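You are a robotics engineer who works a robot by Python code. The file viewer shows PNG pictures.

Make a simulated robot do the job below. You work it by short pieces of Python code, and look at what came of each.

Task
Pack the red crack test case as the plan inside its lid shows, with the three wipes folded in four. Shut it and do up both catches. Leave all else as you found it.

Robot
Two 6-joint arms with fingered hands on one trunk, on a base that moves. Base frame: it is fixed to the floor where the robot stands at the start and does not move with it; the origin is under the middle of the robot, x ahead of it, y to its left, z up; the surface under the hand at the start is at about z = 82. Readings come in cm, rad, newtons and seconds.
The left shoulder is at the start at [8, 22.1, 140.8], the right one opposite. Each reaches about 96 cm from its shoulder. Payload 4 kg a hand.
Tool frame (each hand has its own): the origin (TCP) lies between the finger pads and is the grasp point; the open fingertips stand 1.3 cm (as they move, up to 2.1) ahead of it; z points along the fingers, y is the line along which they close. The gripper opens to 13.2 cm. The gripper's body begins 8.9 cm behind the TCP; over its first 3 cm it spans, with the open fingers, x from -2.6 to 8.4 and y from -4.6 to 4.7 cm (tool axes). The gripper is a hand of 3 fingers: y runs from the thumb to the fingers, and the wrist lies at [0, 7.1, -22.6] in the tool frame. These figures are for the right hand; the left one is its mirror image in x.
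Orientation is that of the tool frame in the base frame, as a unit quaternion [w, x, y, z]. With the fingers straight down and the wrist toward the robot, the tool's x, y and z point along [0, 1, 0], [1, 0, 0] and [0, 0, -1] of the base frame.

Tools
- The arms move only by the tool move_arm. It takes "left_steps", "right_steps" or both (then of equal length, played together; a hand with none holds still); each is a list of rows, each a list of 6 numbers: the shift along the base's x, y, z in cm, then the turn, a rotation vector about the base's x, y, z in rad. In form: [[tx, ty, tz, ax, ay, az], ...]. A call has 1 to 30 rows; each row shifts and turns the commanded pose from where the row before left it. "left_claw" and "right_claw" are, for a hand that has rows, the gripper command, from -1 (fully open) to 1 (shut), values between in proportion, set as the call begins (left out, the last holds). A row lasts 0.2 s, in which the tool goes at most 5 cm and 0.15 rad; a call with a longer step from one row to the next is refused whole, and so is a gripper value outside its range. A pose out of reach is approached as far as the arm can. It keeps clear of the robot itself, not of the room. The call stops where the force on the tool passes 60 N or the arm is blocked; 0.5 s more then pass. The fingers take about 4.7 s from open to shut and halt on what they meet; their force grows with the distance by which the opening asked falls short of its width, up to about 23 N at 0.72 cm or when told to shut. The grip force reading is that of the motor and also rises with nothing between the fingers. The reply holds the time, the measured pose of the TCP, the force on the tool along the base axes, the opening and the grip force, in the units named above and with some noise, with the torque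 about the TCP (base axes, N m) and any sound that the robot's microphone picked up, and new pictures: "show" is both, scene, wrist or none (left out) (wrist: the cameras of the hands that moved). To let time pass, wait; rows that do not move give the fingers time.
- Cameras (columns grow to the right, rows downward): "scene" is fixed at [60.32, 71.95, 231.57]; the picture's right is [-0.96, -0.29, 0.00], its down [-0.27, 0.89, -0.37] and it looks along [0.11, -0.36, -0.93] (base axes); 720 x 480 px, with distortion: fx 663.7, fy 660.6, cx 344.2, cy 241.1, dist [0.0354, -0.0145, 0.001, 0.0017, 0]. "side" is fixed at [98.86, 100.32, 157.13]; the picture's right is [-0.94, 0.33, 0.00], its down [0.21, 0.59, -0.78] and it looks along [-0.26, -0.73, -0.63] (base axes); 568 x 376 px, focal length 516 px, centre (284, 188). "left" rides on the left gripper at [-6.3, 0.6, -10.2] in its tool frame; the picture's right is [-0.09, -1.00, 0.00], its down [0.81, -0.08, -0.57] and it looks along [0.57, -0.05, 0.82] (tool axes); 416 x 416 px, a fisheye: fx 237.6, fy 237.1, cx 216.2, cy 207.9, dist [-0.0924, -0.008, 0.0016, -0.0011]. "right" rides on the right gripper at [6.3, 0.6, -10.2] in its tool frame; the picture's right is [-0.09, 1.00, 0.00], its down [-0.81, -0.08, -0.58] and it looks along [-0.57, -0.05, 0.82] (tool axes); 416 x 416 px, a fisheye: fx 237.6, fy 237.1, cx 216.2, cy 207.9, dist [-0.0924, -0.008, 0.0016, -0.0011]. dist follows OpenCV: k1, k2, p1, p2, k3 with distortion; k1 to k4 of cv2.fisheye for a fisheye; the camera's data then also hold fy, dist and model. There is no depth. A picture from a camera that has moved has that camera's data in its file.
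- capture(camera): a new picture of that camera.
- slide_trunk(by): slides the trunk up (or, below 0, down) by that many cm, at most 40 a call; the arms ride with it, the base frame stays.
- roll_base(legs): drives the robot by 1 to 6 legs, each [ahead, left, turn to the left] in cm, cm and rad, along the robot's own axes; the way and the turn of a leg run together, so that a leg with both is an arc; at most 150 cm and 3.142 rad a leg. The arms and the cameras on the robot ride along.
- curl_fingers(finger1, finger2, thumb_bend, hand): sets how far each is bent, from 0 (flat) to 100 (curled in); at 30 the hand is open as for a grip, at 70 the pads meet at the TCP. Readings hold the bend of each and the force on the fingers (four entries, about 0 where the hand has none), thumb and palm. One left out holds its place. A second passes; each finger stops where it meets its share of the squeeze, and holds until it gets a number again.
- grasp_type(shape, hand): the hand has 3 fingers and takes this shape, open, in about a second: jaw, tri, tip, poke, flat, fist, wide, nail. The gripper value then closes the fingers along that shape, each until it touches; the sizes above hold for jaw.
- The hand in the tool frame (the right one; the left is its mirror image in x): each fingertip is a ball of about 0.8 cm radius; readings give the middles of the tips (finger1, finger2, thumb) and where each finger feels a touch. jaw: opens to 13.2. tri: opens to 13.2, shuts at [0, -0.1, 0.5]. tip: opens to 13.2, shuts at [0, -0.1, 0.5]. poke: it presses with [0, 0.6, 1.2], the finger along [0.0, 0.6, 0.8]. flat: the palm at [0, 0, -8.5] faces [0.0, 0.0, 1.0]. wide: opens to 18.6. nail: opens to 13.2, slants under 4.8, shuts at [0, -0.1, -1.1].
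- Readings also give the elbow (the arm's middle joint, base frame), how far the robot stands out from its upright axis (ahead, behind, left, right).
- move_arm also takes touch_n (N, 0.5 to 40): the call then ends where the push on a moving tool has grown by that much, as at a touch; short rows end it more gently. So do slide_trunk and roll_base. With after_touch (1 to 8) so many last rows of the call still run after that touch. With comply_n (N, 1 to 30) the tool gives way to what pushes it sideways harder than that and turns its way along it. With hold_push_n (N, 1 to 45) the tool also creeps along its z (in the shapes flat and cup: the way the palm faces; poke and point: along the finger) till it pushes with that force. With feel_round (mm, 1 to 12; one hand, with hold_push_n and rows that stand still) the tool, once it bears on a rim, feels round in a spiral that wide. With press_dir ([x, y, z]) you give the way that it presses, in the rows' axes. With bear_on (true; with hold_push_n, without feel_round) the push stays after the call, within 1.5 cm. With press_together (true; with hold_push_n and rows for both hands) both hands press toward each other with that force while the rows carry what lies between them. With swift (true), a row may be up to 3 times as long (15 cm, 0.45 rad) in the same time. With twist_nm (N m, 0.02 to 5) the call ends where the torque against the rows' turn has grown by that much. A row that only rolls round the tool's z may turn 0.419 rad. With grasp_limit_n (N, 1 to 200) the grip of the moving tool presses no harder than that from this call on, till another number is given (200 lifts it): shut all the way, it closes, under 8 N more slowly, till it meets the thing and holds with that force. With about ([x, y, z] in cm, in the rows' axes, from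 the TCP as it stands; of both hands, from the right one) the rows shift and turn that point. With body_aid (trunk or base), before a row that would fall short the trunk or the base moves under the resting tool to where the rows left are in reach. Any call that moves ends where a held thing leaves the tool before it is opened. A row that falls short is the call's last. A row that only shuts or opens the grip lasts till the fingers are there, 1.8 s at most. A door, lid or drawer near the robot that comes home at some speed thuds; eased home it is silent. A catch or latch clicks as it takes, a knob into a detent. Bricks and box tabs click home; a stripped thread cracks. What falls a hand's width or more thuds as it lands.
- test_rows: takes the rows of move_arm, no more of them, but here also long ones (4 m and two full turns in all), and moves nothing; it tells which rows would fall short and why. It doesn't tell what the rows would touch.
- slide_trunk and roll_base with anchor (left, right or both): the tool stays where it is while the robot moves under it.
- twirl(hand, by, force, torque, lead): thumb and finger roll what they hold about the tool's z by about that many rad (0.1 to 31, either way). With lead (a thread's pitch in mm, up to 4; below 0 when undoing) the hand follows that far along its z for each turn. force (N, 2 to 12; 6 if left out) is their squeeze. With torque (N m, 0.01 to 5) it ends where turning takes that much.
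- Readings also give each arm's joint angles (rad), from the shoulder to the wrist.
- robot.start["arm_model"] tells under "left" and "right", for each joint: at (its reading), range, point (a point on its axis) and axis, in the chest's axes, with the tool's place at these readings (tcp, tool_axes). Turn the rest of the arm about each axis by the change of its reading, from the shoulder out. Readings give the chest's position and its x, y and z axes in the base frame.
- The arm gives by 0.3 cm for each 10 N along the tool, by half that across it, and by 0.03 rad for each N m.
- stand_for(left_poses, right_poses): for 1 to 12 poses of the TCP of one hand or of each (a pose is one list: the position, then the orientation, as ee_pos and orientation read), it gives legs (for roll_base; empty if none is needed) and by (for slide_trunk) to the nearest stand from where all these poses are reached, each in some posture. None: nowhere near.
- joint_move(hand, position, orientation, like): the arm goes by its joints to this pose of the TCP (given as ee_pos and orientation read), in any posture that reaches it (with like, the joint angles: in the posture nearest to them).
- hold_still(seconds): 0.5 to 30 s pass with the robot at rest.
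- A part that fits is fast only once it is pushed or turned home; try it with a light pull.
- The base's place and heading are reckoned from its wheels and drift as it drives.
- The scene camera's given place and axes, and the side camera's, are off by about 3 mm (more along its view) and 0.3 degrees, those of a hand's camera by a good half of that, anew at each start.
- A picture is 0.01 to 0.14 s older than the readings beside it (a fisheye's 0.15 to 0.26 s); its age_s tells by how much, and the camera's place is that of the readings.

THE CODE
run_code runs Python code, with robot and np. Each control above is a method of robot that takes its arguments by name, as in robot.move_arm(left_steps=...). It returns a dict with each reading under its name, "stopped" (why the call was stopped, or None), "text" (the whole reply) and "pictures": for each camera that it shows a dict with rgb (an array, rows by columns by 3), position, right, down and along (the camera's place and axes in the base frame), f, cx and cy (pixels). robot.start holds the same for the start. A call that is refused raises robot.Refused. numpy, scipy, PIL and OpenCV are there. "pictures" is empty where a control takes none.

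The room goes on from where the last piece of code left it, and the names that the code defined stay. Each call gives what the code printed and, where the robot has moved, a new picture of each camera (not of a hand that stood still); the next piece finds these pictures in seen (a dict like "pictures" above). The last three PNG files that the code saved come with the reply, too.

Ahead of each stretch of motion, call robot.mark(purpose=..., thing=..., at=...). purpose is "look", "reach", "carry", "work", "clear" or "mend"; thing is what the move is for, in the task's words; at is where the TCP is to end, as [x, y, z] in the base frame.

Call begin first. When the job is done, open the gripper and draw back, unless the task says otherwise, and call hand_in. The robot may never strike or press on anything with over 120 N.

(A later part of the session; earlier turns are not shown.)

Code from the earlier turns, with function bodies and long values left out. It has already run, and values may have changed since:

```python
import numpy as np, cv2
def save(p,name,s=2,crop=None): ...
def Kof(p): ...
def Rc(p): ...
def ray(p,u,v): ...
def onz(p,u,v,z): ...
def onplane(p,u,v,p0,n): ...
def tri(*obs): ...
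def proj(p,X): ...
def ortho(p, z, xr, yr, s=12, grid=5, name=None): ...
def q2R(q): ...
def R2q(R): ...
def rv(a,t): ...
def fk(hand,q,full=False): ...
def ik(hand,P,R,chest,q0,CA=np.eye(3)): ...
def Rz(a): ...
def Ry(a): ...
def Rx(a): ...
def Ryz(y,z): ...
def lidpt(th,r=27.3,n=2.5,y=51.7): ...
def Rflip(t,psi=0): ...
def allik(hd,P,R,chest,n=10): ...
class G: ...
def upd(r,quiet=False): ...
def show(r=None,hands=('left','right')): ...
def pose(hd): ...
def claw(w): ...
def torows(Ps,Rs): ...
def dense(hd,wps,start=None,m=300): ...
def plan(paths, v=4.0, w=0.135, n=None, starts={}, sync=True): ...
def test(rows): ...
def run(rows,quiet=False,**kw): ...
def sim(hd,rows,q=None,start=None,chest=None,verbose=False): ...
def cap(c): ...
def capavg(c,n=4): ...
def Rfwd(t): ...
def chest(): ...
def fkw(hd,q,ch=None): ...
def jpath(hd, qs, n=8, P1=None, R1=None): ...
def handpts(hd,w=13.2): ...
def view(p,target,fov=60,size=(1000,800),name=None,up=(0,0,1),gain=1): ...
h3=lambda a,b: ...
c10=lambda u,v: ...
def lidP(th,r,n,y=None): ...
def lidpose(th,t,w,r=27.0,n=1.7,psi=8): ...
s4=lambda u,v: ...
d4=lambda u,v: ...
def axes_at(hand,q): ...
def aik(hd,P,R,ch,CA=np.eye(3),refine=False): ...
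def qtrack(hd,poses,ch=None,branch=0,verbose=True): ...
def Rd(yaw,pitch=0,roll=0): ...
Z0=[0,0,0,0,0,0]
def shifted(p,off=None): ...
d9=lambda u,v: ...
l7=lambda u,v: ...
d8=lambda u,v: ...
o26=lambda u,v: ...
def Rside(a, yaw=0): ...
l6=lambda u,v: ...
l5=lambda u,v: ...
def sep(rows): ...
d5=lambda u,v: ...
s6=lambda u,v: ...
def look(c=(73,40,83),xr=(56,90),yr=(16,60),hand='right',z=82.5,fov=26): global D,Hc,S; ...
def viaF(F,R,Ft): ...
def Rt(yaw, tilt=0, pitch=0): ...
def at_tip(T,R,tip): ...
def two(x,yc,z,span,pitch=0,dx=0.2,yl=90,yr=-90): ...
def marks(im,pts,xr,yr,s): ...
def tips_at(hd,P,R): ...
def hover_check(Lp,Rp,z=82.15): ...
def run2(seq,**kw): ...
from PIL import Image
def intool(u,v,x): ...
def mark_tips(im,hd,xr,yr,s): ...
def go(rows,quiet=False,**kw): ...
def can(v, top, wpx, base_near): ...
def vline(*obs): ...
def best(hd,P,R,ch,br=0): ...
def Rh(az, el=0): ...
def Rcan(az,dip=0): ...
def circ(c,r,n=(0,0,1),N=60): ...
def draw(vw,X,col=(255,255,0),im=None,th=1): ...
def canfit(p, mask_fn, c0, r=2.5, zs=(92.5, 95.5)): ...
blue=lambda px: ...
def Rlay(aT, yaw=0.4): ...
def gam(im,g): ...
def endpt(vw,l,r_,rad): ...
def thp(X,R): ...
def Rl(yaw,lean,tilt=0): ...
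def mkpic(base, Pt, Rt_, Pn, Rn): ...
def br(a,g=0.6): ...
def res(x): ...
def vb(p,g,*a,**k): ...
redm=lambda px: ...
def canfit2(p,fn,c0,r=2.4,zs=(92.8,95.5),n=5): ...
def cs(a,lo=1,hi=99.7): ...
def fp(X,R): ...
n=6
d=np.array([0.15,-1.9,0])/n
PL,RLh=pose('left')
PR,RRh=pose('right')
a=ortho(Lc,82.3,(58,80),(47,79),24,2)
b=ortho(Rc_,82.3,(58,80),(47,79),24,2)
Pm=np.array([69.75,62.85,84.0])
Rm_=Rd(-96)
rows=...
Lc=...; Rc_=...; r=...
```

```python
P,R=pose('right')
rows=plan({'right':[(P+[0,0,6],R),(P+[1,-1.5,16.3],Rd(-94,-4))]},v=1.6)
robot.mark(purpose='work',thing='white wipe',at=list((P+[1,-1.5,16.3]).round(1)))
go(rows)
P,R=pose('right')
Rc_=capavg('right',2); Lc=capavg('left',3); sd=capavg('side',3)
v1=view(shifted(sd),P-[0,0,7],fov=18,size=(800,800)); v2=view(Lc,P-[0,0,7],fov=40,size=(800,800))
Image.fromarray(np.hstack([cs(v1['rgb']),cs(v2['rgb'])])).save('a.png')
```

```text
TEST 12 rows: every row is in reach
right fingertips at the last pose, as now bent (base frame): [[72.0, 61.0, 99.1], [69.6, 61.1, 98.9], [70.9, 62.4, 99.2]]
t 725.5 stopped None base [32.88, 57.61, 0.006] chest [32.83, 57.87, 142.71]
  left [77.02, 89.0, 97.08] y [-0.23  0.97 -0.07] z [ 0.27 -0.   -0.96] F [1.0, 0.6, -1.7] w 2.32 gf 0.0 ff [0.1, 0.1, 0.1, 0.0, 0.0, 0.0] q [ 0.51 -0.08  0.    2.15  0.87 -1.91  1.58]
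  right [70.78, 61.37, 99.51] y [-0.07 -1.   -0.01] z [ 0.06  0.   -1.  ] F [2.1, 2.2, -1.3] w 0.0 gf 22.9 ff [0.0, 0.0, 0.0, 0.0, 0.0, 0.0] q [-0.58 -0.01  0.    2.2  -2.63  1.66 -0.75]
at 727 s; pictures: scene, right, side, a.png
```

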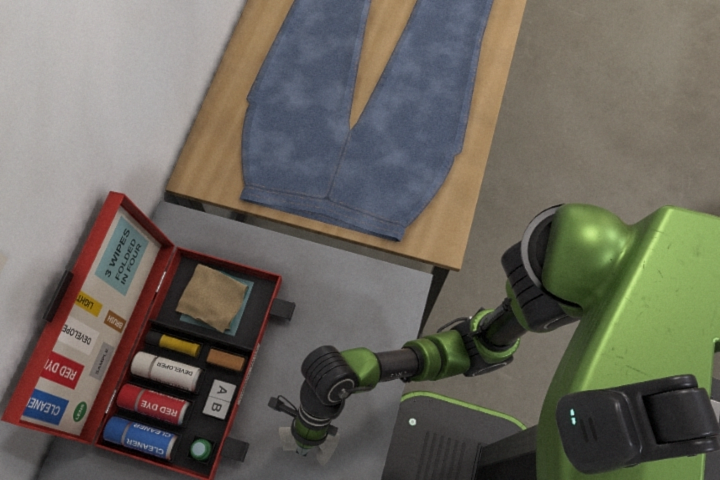

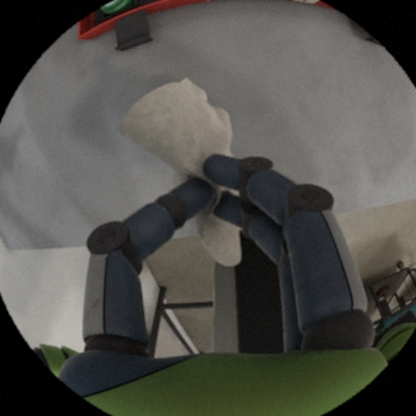

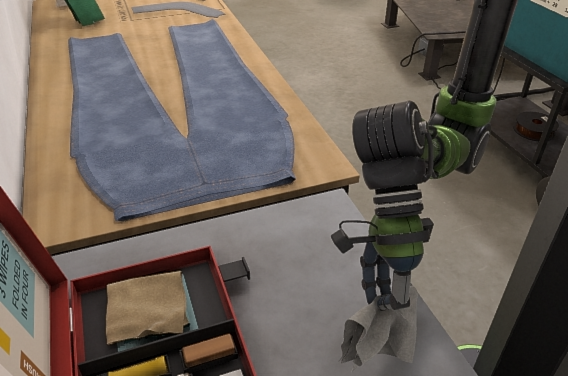

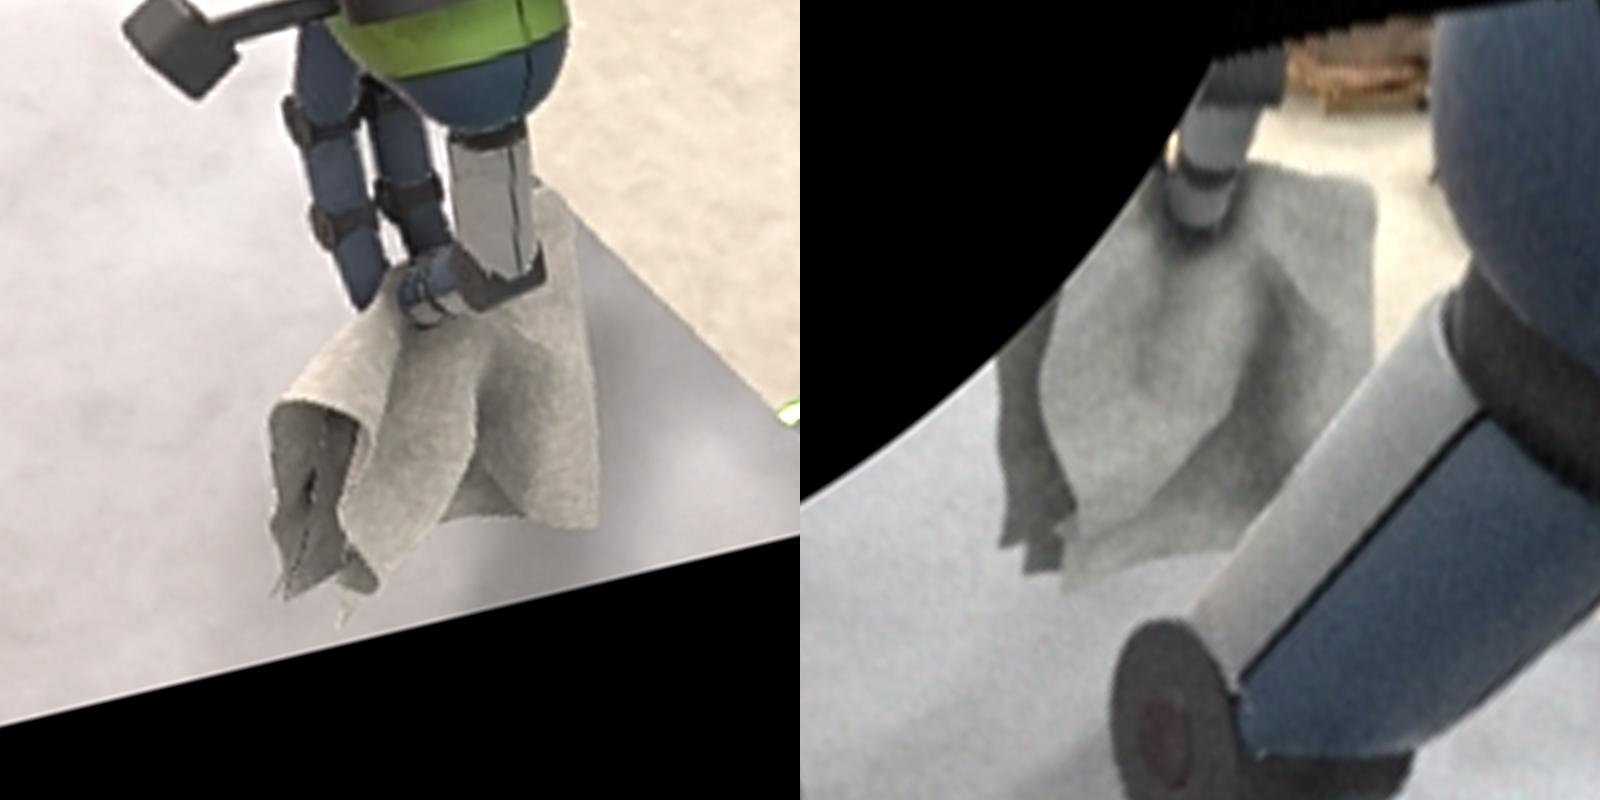

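```python
sc=capavg('scene',4); ortho(dict(shifted(sc),rgb=br(sc['rgb'],0.8)),83.8,(88,116),(27,53),30,2,'b.png')
rows=plan({'right':[((80,59.5,104),Rt(-92,6,-8)),((92,56,107),Rt(-90,17,-8)),((102.4,53.0,107.8),Rt(-90,25,-6))]},v=2.2)
robot.mark(purpose='carry',thing='white wipe',at=[102.4,53.0,99.8])
if go(rows) is not None:
    r=robot.slide_trunk(by=-8); upd(r)
    P,R=pose('right')
    Rc_=capavg('right',2); Lc=capavg('left',3); sd=capavg('side',3); sc=capavg('scene',3)
    v1=view(shifted(sd),P-[0,0,7],fov=24,size=(800,800)); v2=view(shifted(sc),P-[0,0,7],fov=12,size=(800,800),up=(1,0,0))
    Image.fromarray(np.hstack([br(v1['rgb'],0.7),br(v2['rgb'],0.7)])).save('a.png')
```

```text
TEST 17 rows: every row is in reach
right fingertips at the last pose, as now bent (base frame): [[103.7, 53.0, 107.4], [101.3, 52.9, 107.0], [102.4, 54.0, 107.9]]
t 730.4 stopped None base [32.88, 57.61, 0.006] chest [33.0, 57.82, 142.71]
  left [77.02, 88.97, 97.09] y [-0.23  0.97 -0.07] z [ 0.27 -0.   -0.96] F [1.1, 1.0, -1.9] w 2.32 gf 0.1 ff [0.0, 0.0, 0.1, 0.1, 0.0, 0.1] q [ 0.51 -0.08  0.    2.16  0.87 -1.91  1.58]
  right [102.43, 52.97, 107.7] y [ 0.05 -0.91 -0.42] z [ 0.1   0.42 -0.9 ] F [1.5, 3.4, -0.4] w 0.0 gf 23.6 ff [0.1, 0.1, 0.1, 0.1, 0.0, 0.0] q [-0.02  0.68  0.    1.28 -2.    1.67 -1.31]
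t 732.0 stopped None base [32.88, 57.61, 0.006] chest [33.01, 57.83, 134.73]
  left [77.03, 88.98, 89.15] y [-0.23  0.97 -0.07] z [ 0.27 -0.   -0.96] F [1.1, 0.8, -1.3] w 2.32 gf 0.1 ff [0.0, 0.1, 0.0, 0.0, 0.0, 0.0] q [ 0.51 -0.08  0.    2.16  0.87 -1.91  1.58]
  right [102.49, 52.97, 99.78] y [ 0.05 -0.91 -0.42] z [ 0.1   0.42 -0.9 ] F [1.4, 3.0, -0.1] w 0.0 gf 23.1 ff [0.0, 0.0, 0.0, 0.0, 0.0, 0.0] q [-0.02  0.68  0.    1.28 -2.    1.67 -1.31]
at 732 s; pictures: scene, right, left, side, b.png, a.png
```

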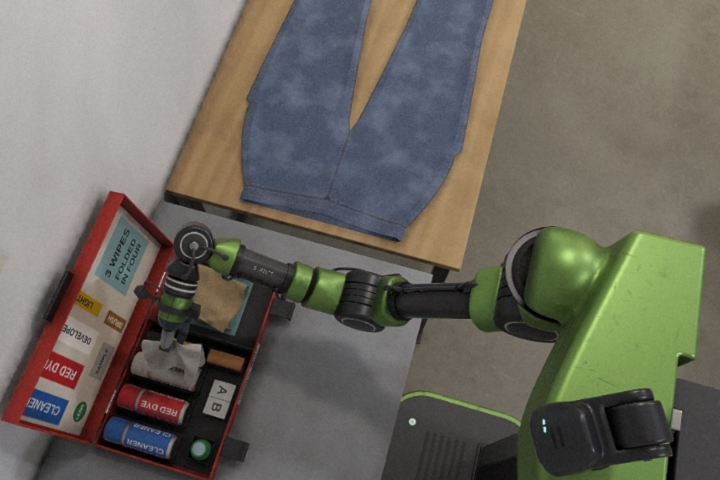

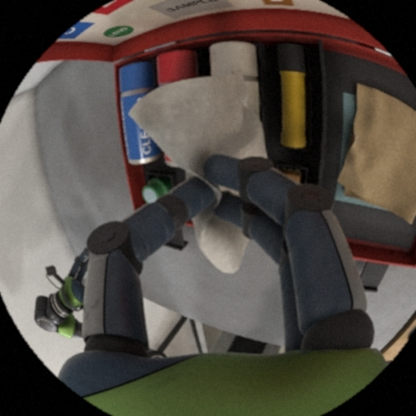

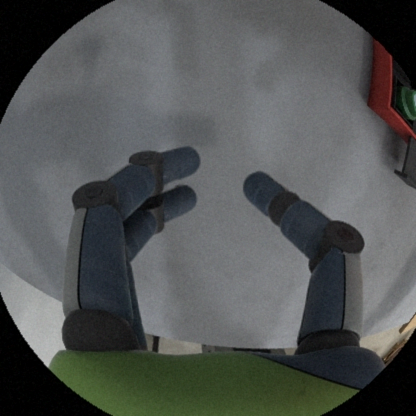

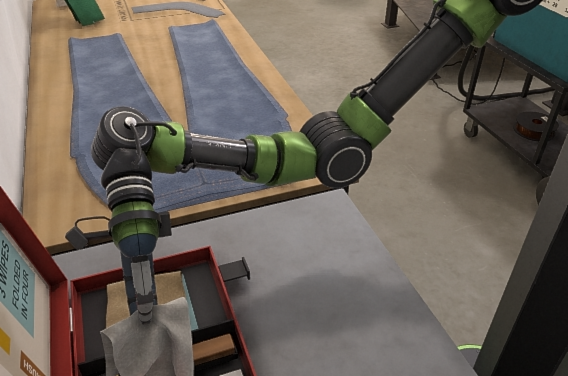

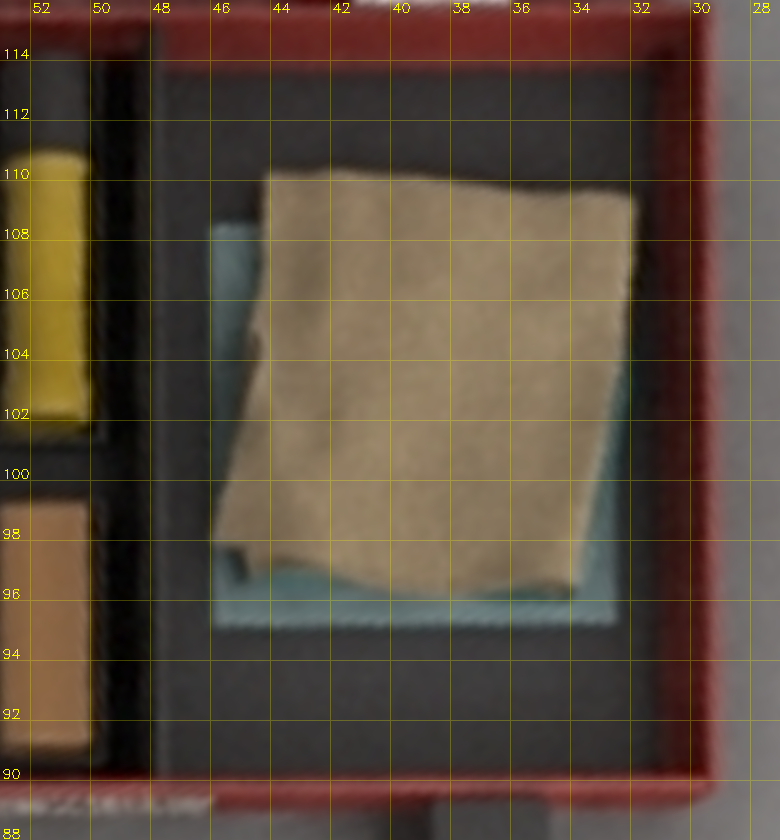

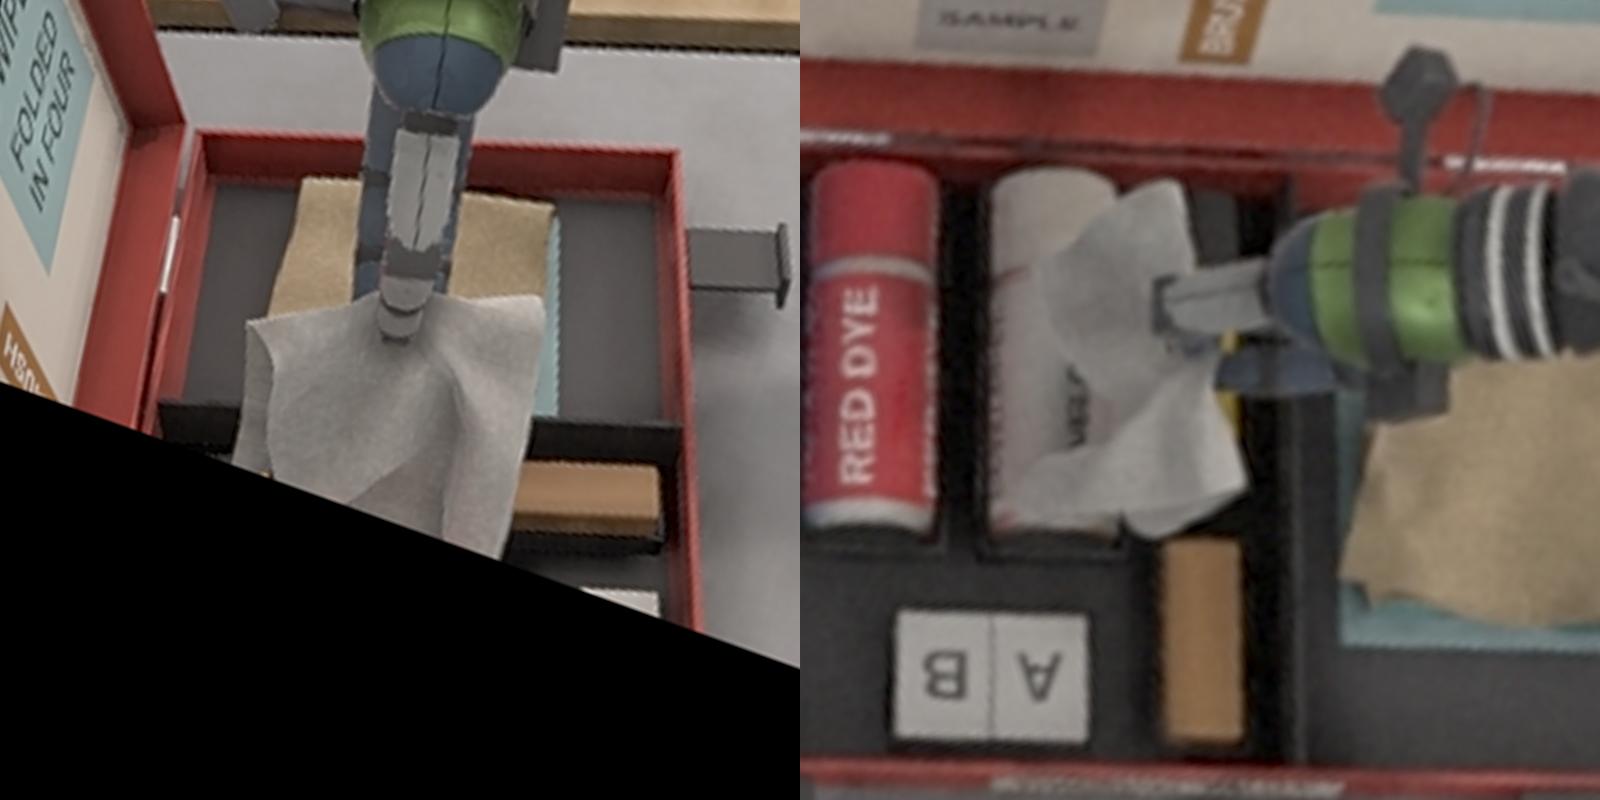

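```python
X=102.6
rows=plan({'right':[((X,48.5,96.0),Rt(-90,28,-5)),((X,43,93.2),Rt(-90,30,-4)),((X,38.3,90.5),Rt(-90,28,-3))]},v=1.5)
robot.mark(purpose='carry',thing='white wipe',at=[X,34.9,88.4])
go(rows)
P,R=pose('right')
Rc_=capavg('right',2); sd=capavg('side',3); sc=capavg('scene',3)
v1=view(shifted(sd),(102.5,43,87),fov=18,size=(800,800)); v2=view(shifted(sc),(102.5,42,87),fov=10,size=(800,800),up=(1,0,0))
Image.fromarray(np.hstack([br(v1['rgb'],0.7),br(v2['rgb'],0.7)])).save('a.png')
```

```text
TEST 13 rows: every row is in reach
right fingertips at the last pose, as now bent (base frame): [[103.7, 38.3, 90.0], [101.3, 38.2, 89.8], [102.5, 39.2, 90.8]]
t 735.8 stopped None base [32.88, 57.61, 0.006] chest [32.97, 57.77, 134.74]
  left [77.02, 88.95, 89.11] y [-0.23  0.97 -0.07] z [ 0.27 -0.   -0.96] F [0.6, 0.8, -1.9] w 2.32 gf 0.0 ff [0.1, 0.0, 0.0, 0.0, 0.1, 0.0] q [ 0.51 -0.08  0.    2.16  0.87 -1.91  1.58]
  right [102.49, 38.25, 90.45] y [ 0.03 -0.88 -0.47] z [ 0.04  0.47 -0.88] F [1.1, 3.6, -0.4] w 0.0 gf 22.7 ff [0.1, 0.1, 0.0, 0.0, 0.0, 0.1] q [ 0.24  0.74  0.    0.87 -1.95  1.78 -1.67]
at 736 s; pictures: scene, right, side, a.png
```

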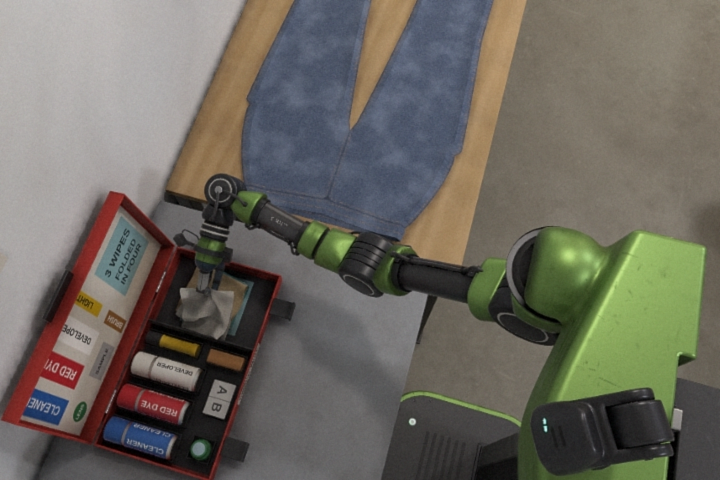

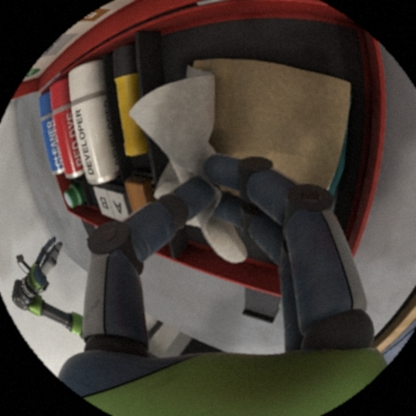

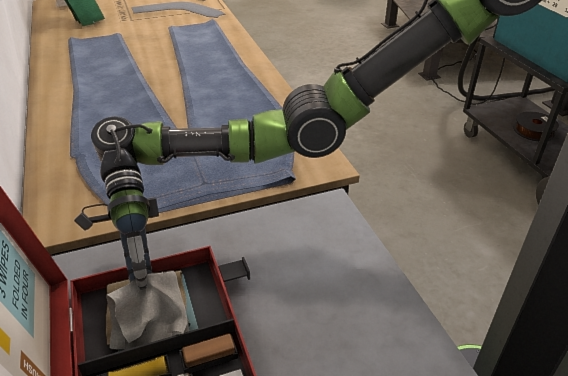

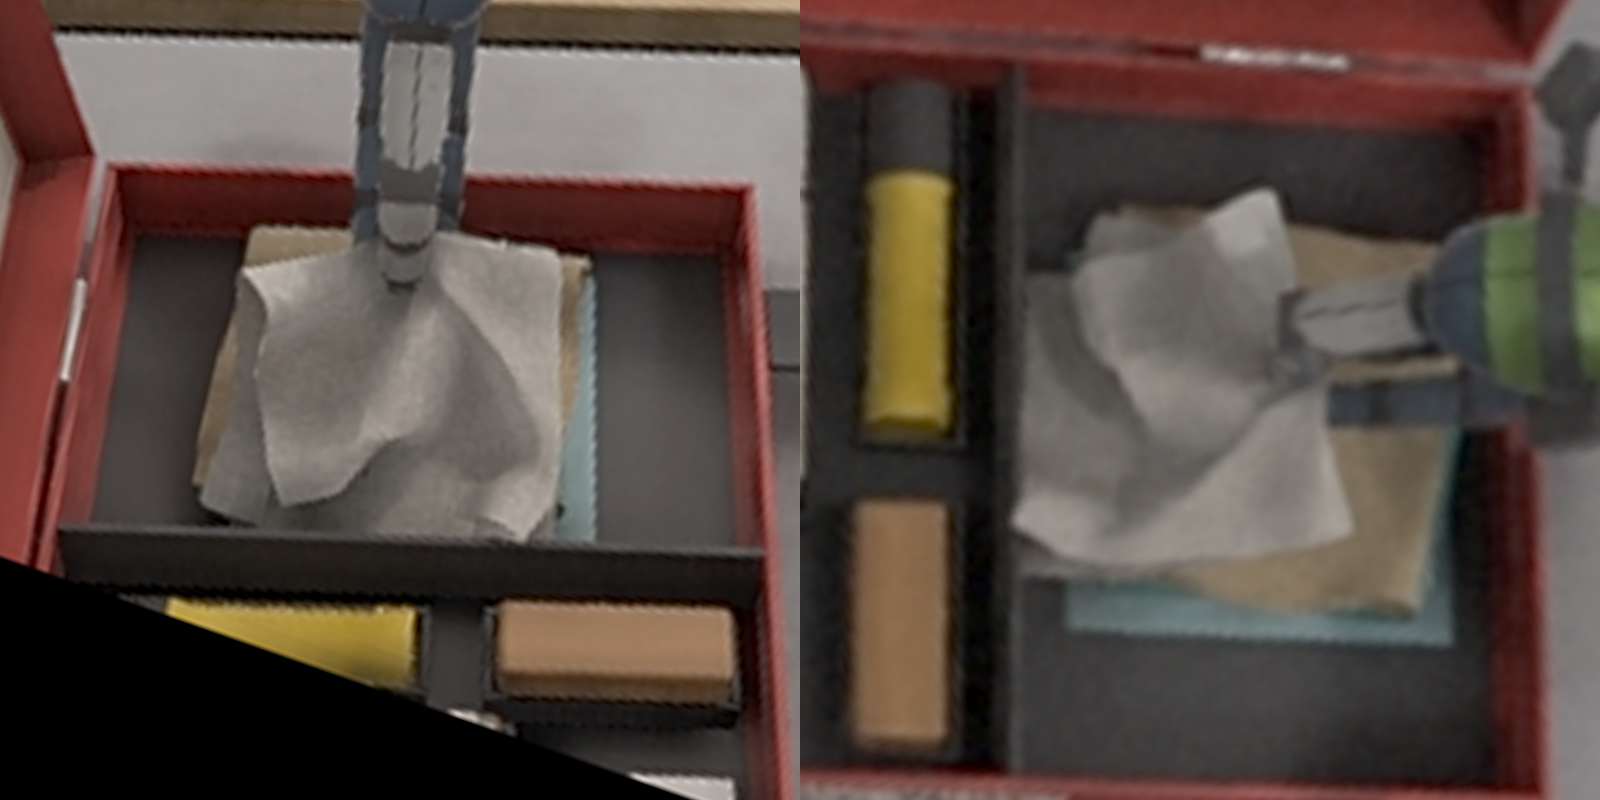

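```python
rows=plan({'right':[((X,34.8,88.3),Rt(-90,25,-3))]},v=1.0)
go(rows)
P,R=pose('right')
Rc_=capavg('right',2); sd=capavg('side',3); sc=capavg('scene',3)
v1=view(shifted(sd),(102.5,41,86),fov=18,size=(800,800)); v2=view(shifted(sc),(102.5,40,86),fov=10,size=(800,800),up=(1,0,0))
Image.fromarray(np.hstack([br(v1['rgb'],0.7),br(v2['rgb'],0.7)])).save('a.png')
save(dict(Rc_,rgb=br(Rc_['rgb'],0.7)),'b.png',2)
```

```text
TEST 5 rows: every row is in reach
right fingertips at the last pose, as now bent (base frame): [[103.8, 34.9, 87.9], [101.4, 34.8, 87.7], [102.6, 35.8, 88.5]]
t 737.3 stopped None base [32.88, 57.61, 0.006] chest [32.97, 57.75, 134.74]
  left [77.02, 88.94, 89.11] y [-0.23  0.97 -0.07] z [ 0.27 -0.   -0.96] F [0.9, 0.7, -1.6] w 2.32 gf 0.0 ff [0.0, 0.0, 0.1, 0.0, 0.1, 0.0] q [ 0.51 -0.08  0.    2.16  0.87 -1.91  1.58]
  right [102.65, 34.89, 88.37] y [ 0.02 -0.9  -0.42] z [ 0.05  0.43 -0.9 ] F [1.5, 3.6, -0.3] w 0.0 gf 23.5 ff [0.0, 0.0, 0.0, 0.2, 0.0, 0.0] q [ 0.27  0.78  0.    0.77 -2.02  1.78 -1.76]
at 737 s; pictures: scene, right, side, a.png, b.png
```

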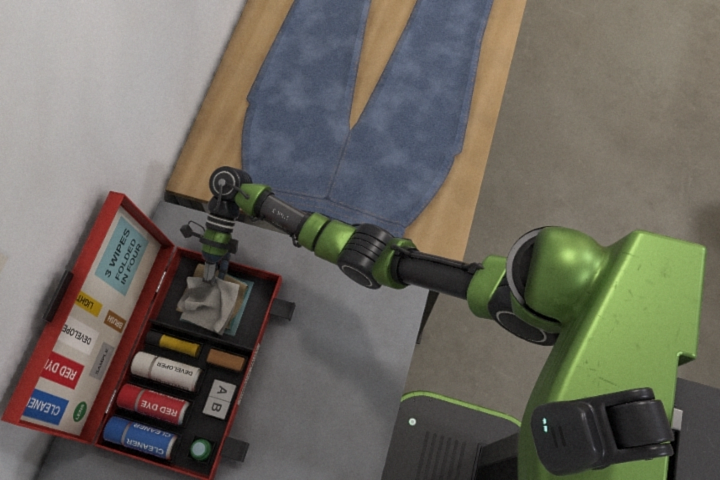

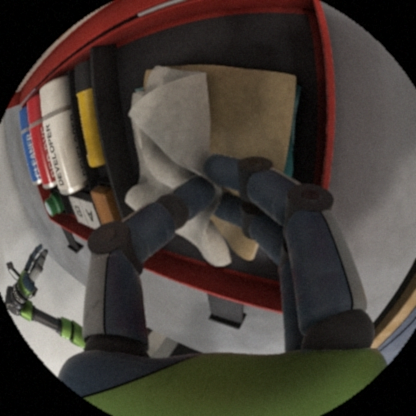

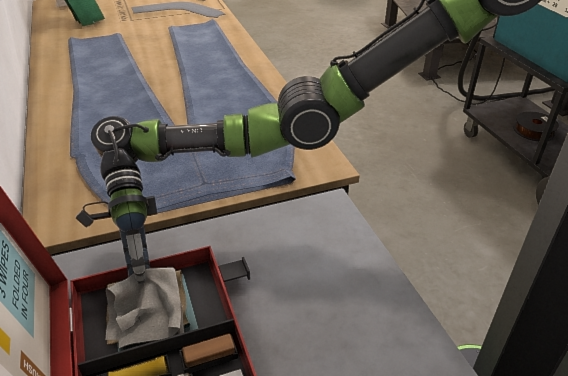

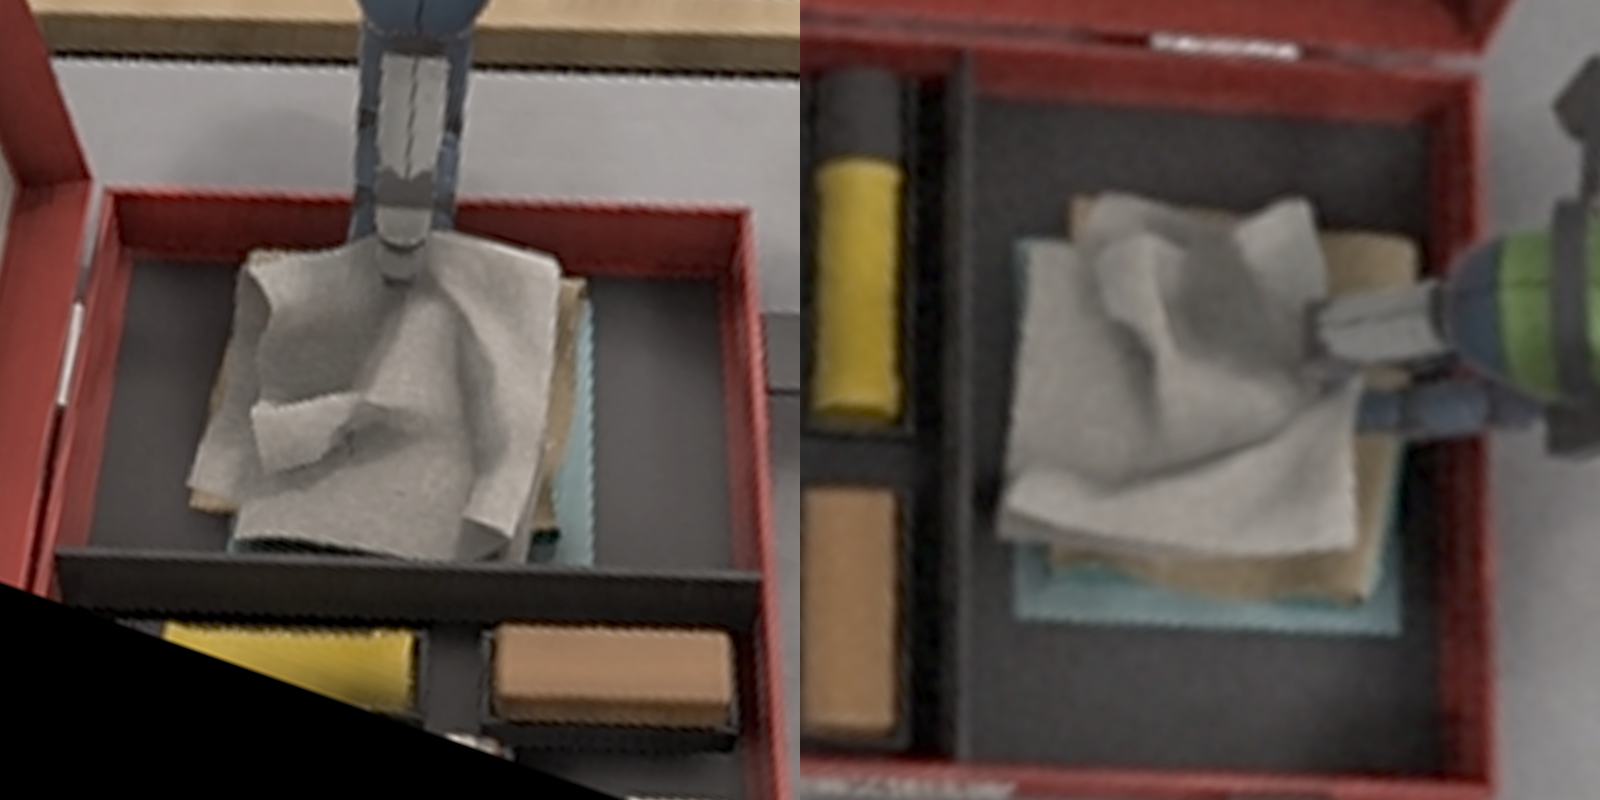

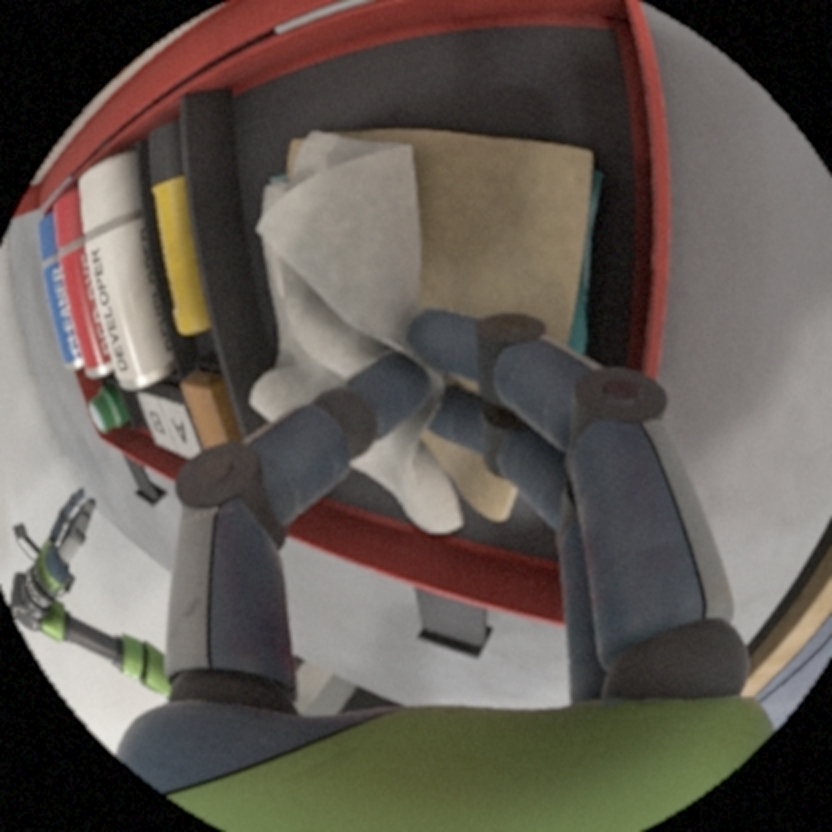

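```python
robot.mark(purpose='clear',thing='white wipe',at=[101,33,94])
r=robot.move_arm(right_steps=[[0,-0.2,0.05,0,0,0]]*4,right_claw=claw(2.4)); upd(r,True)
rows=plan({'right':[((X,32.6,90.0),Rt(-90,25,-3)),((101,32.5,94),Rt(-90,20,-4))]},v=1.6); go(rows)
def bay(n=4):
    global Rc_,sd,sc,v1,v2
    Rc_=capavg('right',n); sd=capavg('side',n); sc=capavg('scene',n)
    v1=view(shifted(sd),(102.5,40,85),fov=17,size=(800,800)); v2=view(shifted(sc),(102.5,40,85),fov=9.5,size=(800,800),up=(1,0,0))
    Image.fromarray(np.hstack([br(v1['rgb'],0.7),br(v2['rgb'],0.7)])).save('a.png')
bay(); v3=vb(Rc_,0.7,(102.5,39.5,85),fov=62,size=(1000,1000),up=(1,0,0),name='b.png')
```

```text
TEST 6 rows: every row is in reach
right fingertips at the last pose, as now bent (base frame): [[102.2, 30.7, 92.9], [99.8, 30.8, 92.8], [100.9, 34.6, 94.3]]
t 740.1 stopped None base [32.88, 57.61, 0.006] chest [32.95, 57.76, 134.74]
  left [77.01, 88.94, 89.11] y [-0.23  0.97 -0.07] z [ 0.27 -0.   -0.96] F [1.0, 0.5, -1.3] w 2.32 gf 0.1 ff [0.0, 0.0, 0.0, 0.0, 0.1, 0.0] q [ 0.51 -0.08  0.    2.16  0.87 -1.91  1.58]
  right [100.92, 32.52, 93.99] y [ 0.03 -0.94 -0.34] z [ 0.07  0.34 -0.94] F [1.9, 3.1, -0.2] w 2.58 gf 0.0 ff [0.0, 0.1, 0.1, 0.1, 0.0, 0.1] q [ 0.3   0.7   0.    1.11 -2.05  1.9  -1.57]
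at 740 s; pictures: scene, right, side, a.png, b.png
```

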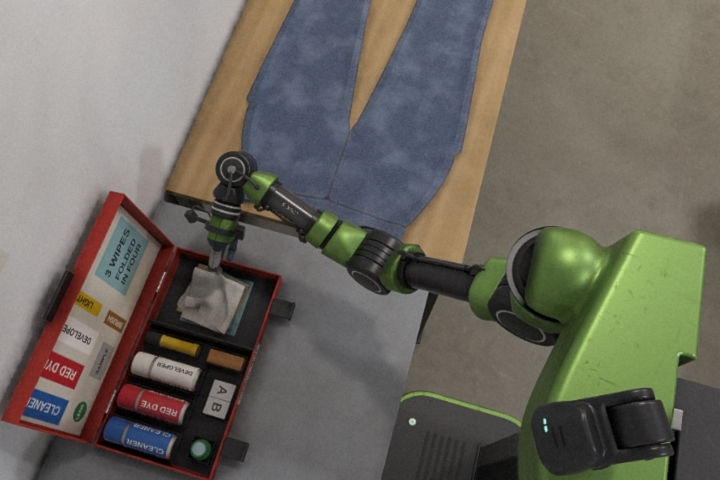

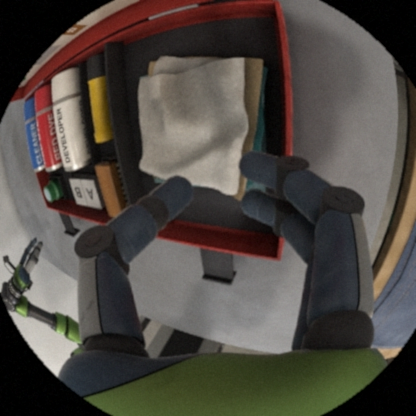

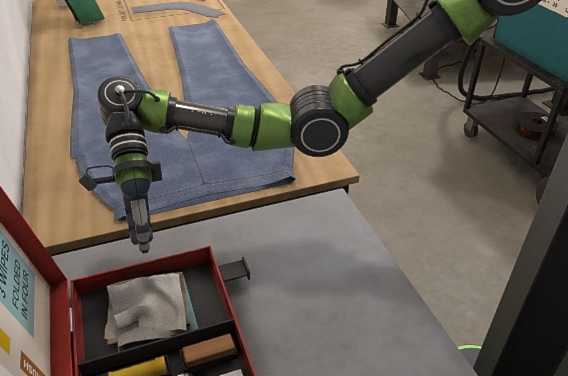

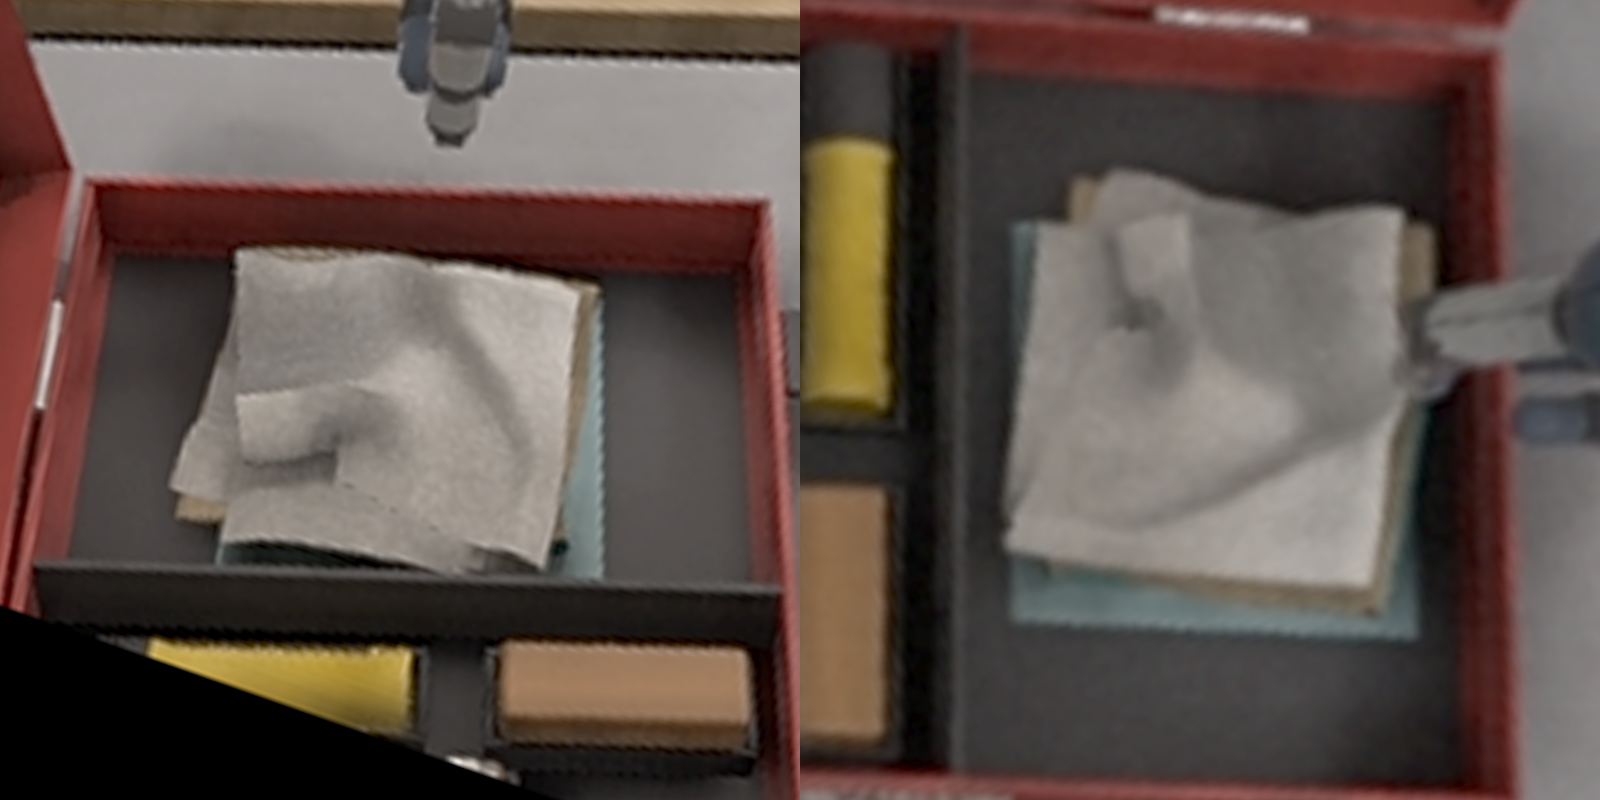

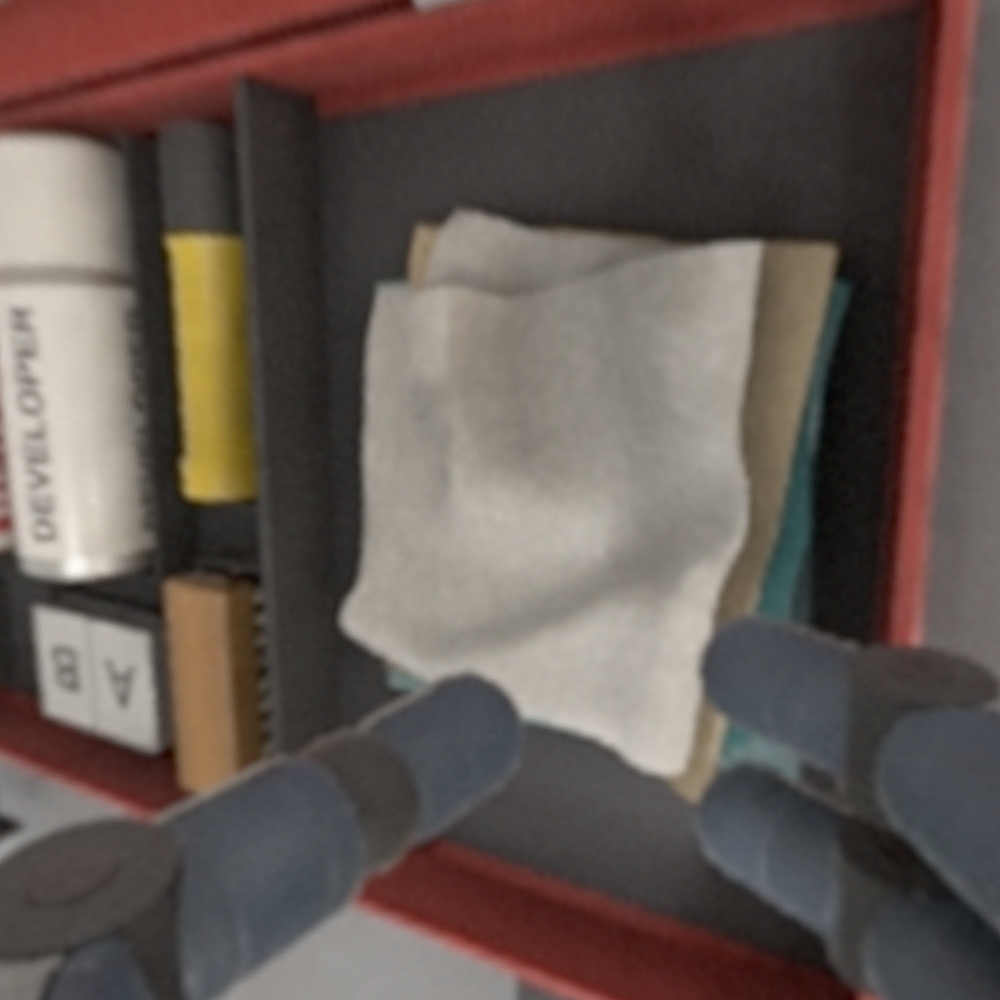

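```python
bay(8)
v1=view(shifted(sd),(103.5,41,85),fov=12,size=(850,850)); v2=view(shifted(sc),(103.5,40.5,85),fov=7,size=(850,850),up=(1,0,0))
Image.fromarray(np.hstack([cs(v1['rgb']),cs(v2['rgb'])])).save('a.png')
v3=view(Rc_,(103.5,40,85),fov=45,size=(1000,1000),up=(1,0,0)); Image.fromarray(cs(v3['rgb'])).save('b.png')
```

```text
at 740 s; pictures: a.png, b.png
```

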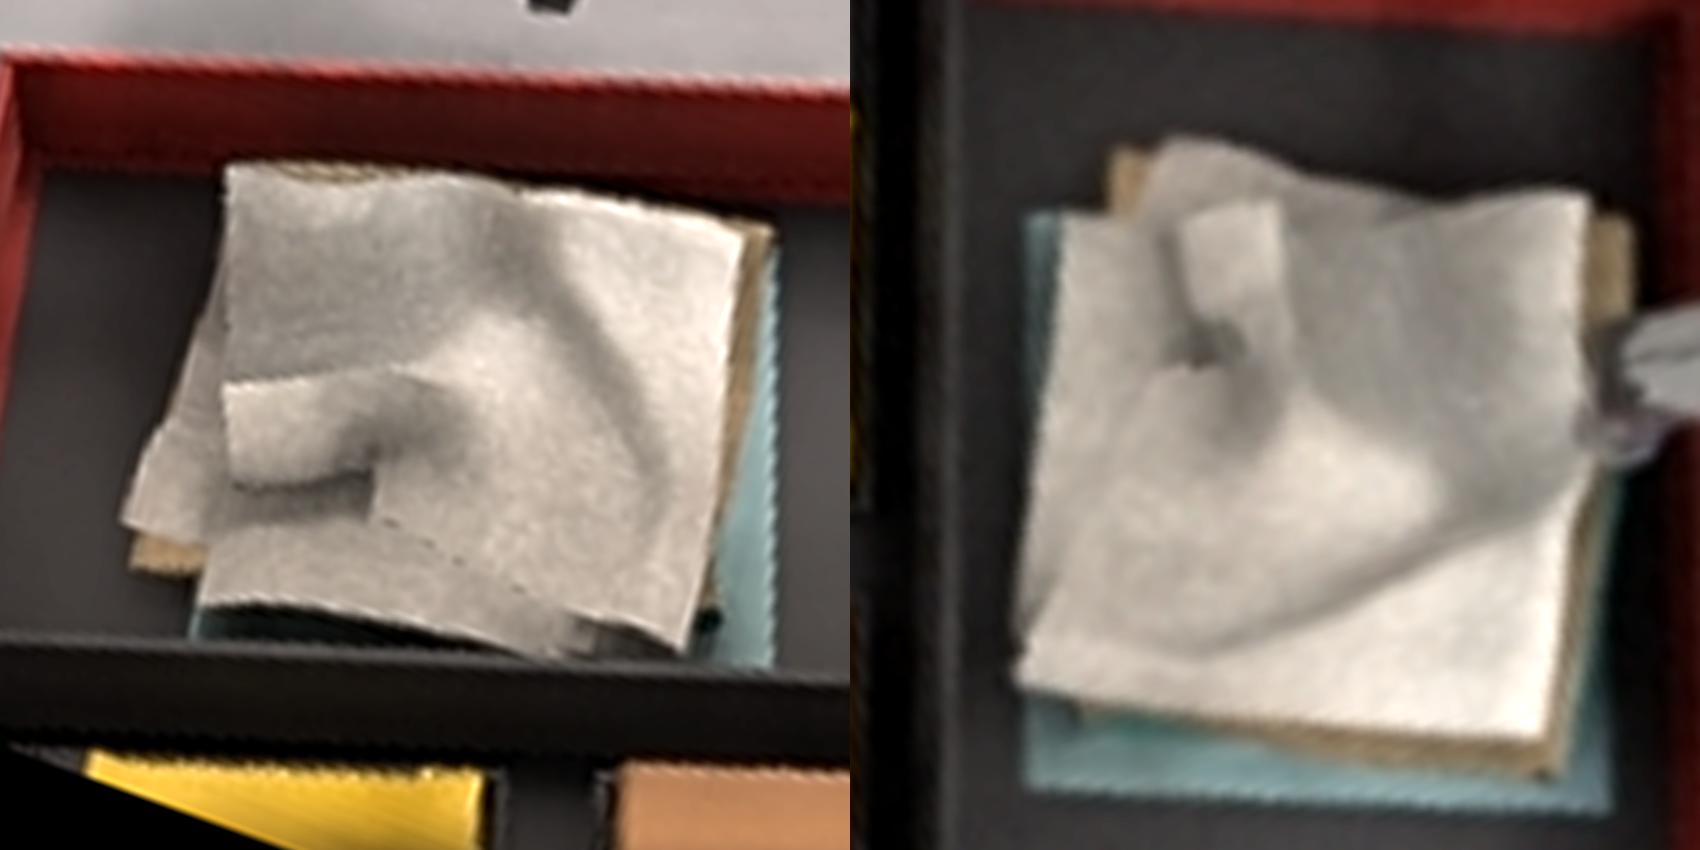

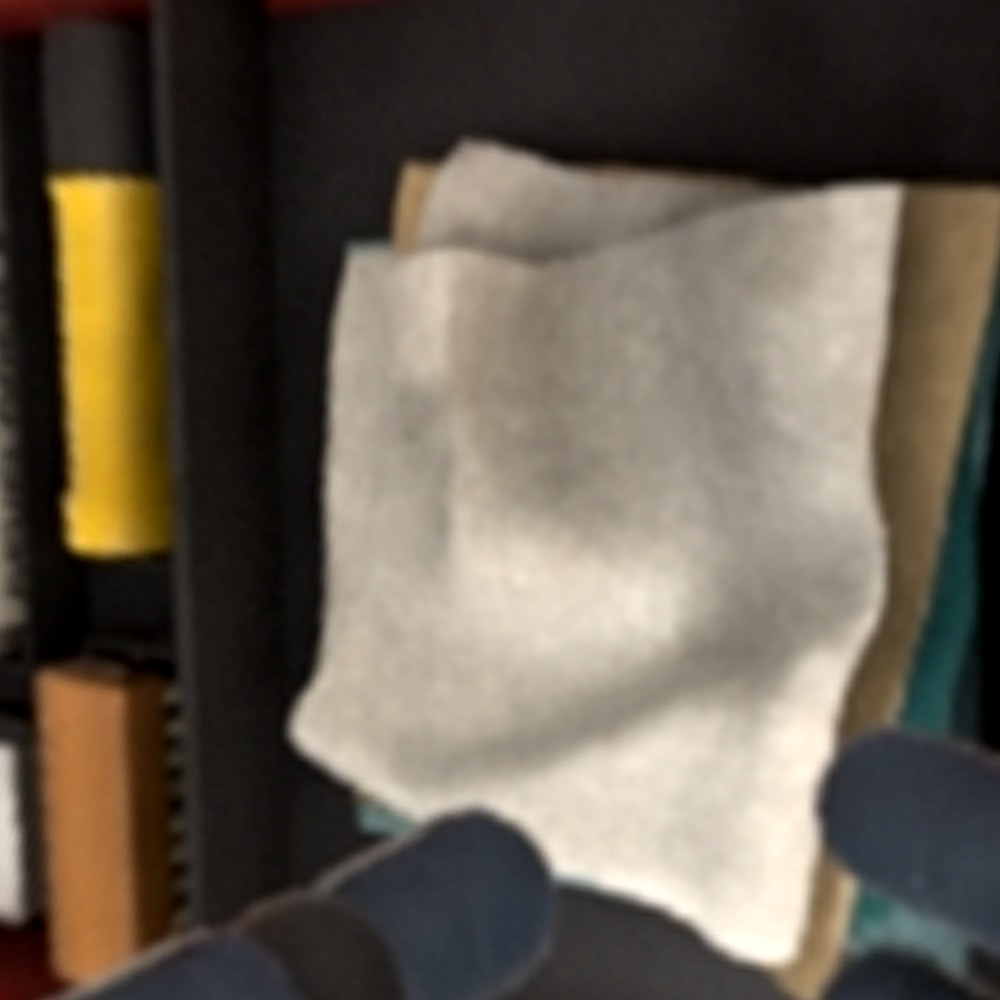

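```python
pts={'top corner':((233,485),(1180-850,215)),'ridge far':((225,387),(1275-850,203)),'2nd corner':((199,605),(1062-850,215)),'low corner':((124,520),(1170-850,140)),'fold far':((226,168),(1592-850,193)),'fold near':((745,236),(1545-850,738)),'end near':((682,648),(1018-850,685)),'teal near':((773,215),(1612-850,808))}
for k,(a,b) in pts.items():
    t=tri((v1,*a),(v2,*b)); print(k,t)
```

```text
top corner (array([108.08,  42.76,  84.78]), [0.28, 0.28])
ridge far (array([108.32,  40.73,  85.79]), [0.15, 0.15])
2nd corner (array([108.58,  45.11,  83.11]), [0.14, 0.14])
low corner (array([110.63,  42.55,  82.89]), [0.14, 0.14])
fold far (array([109.14,  33.23,  85.33]), [0.24, 0.24])
fold near (array([96.35, 34.44, 85.13]), [0.23, 0.23])
end near (array([97.39, 46.13, 83.8 ]), [0.1, 0.1])
teal near (array([95.41, 32.38, 83.56]), [0.0, 0.0])
at 740 s; pictures: none, as the robot has not moved
```

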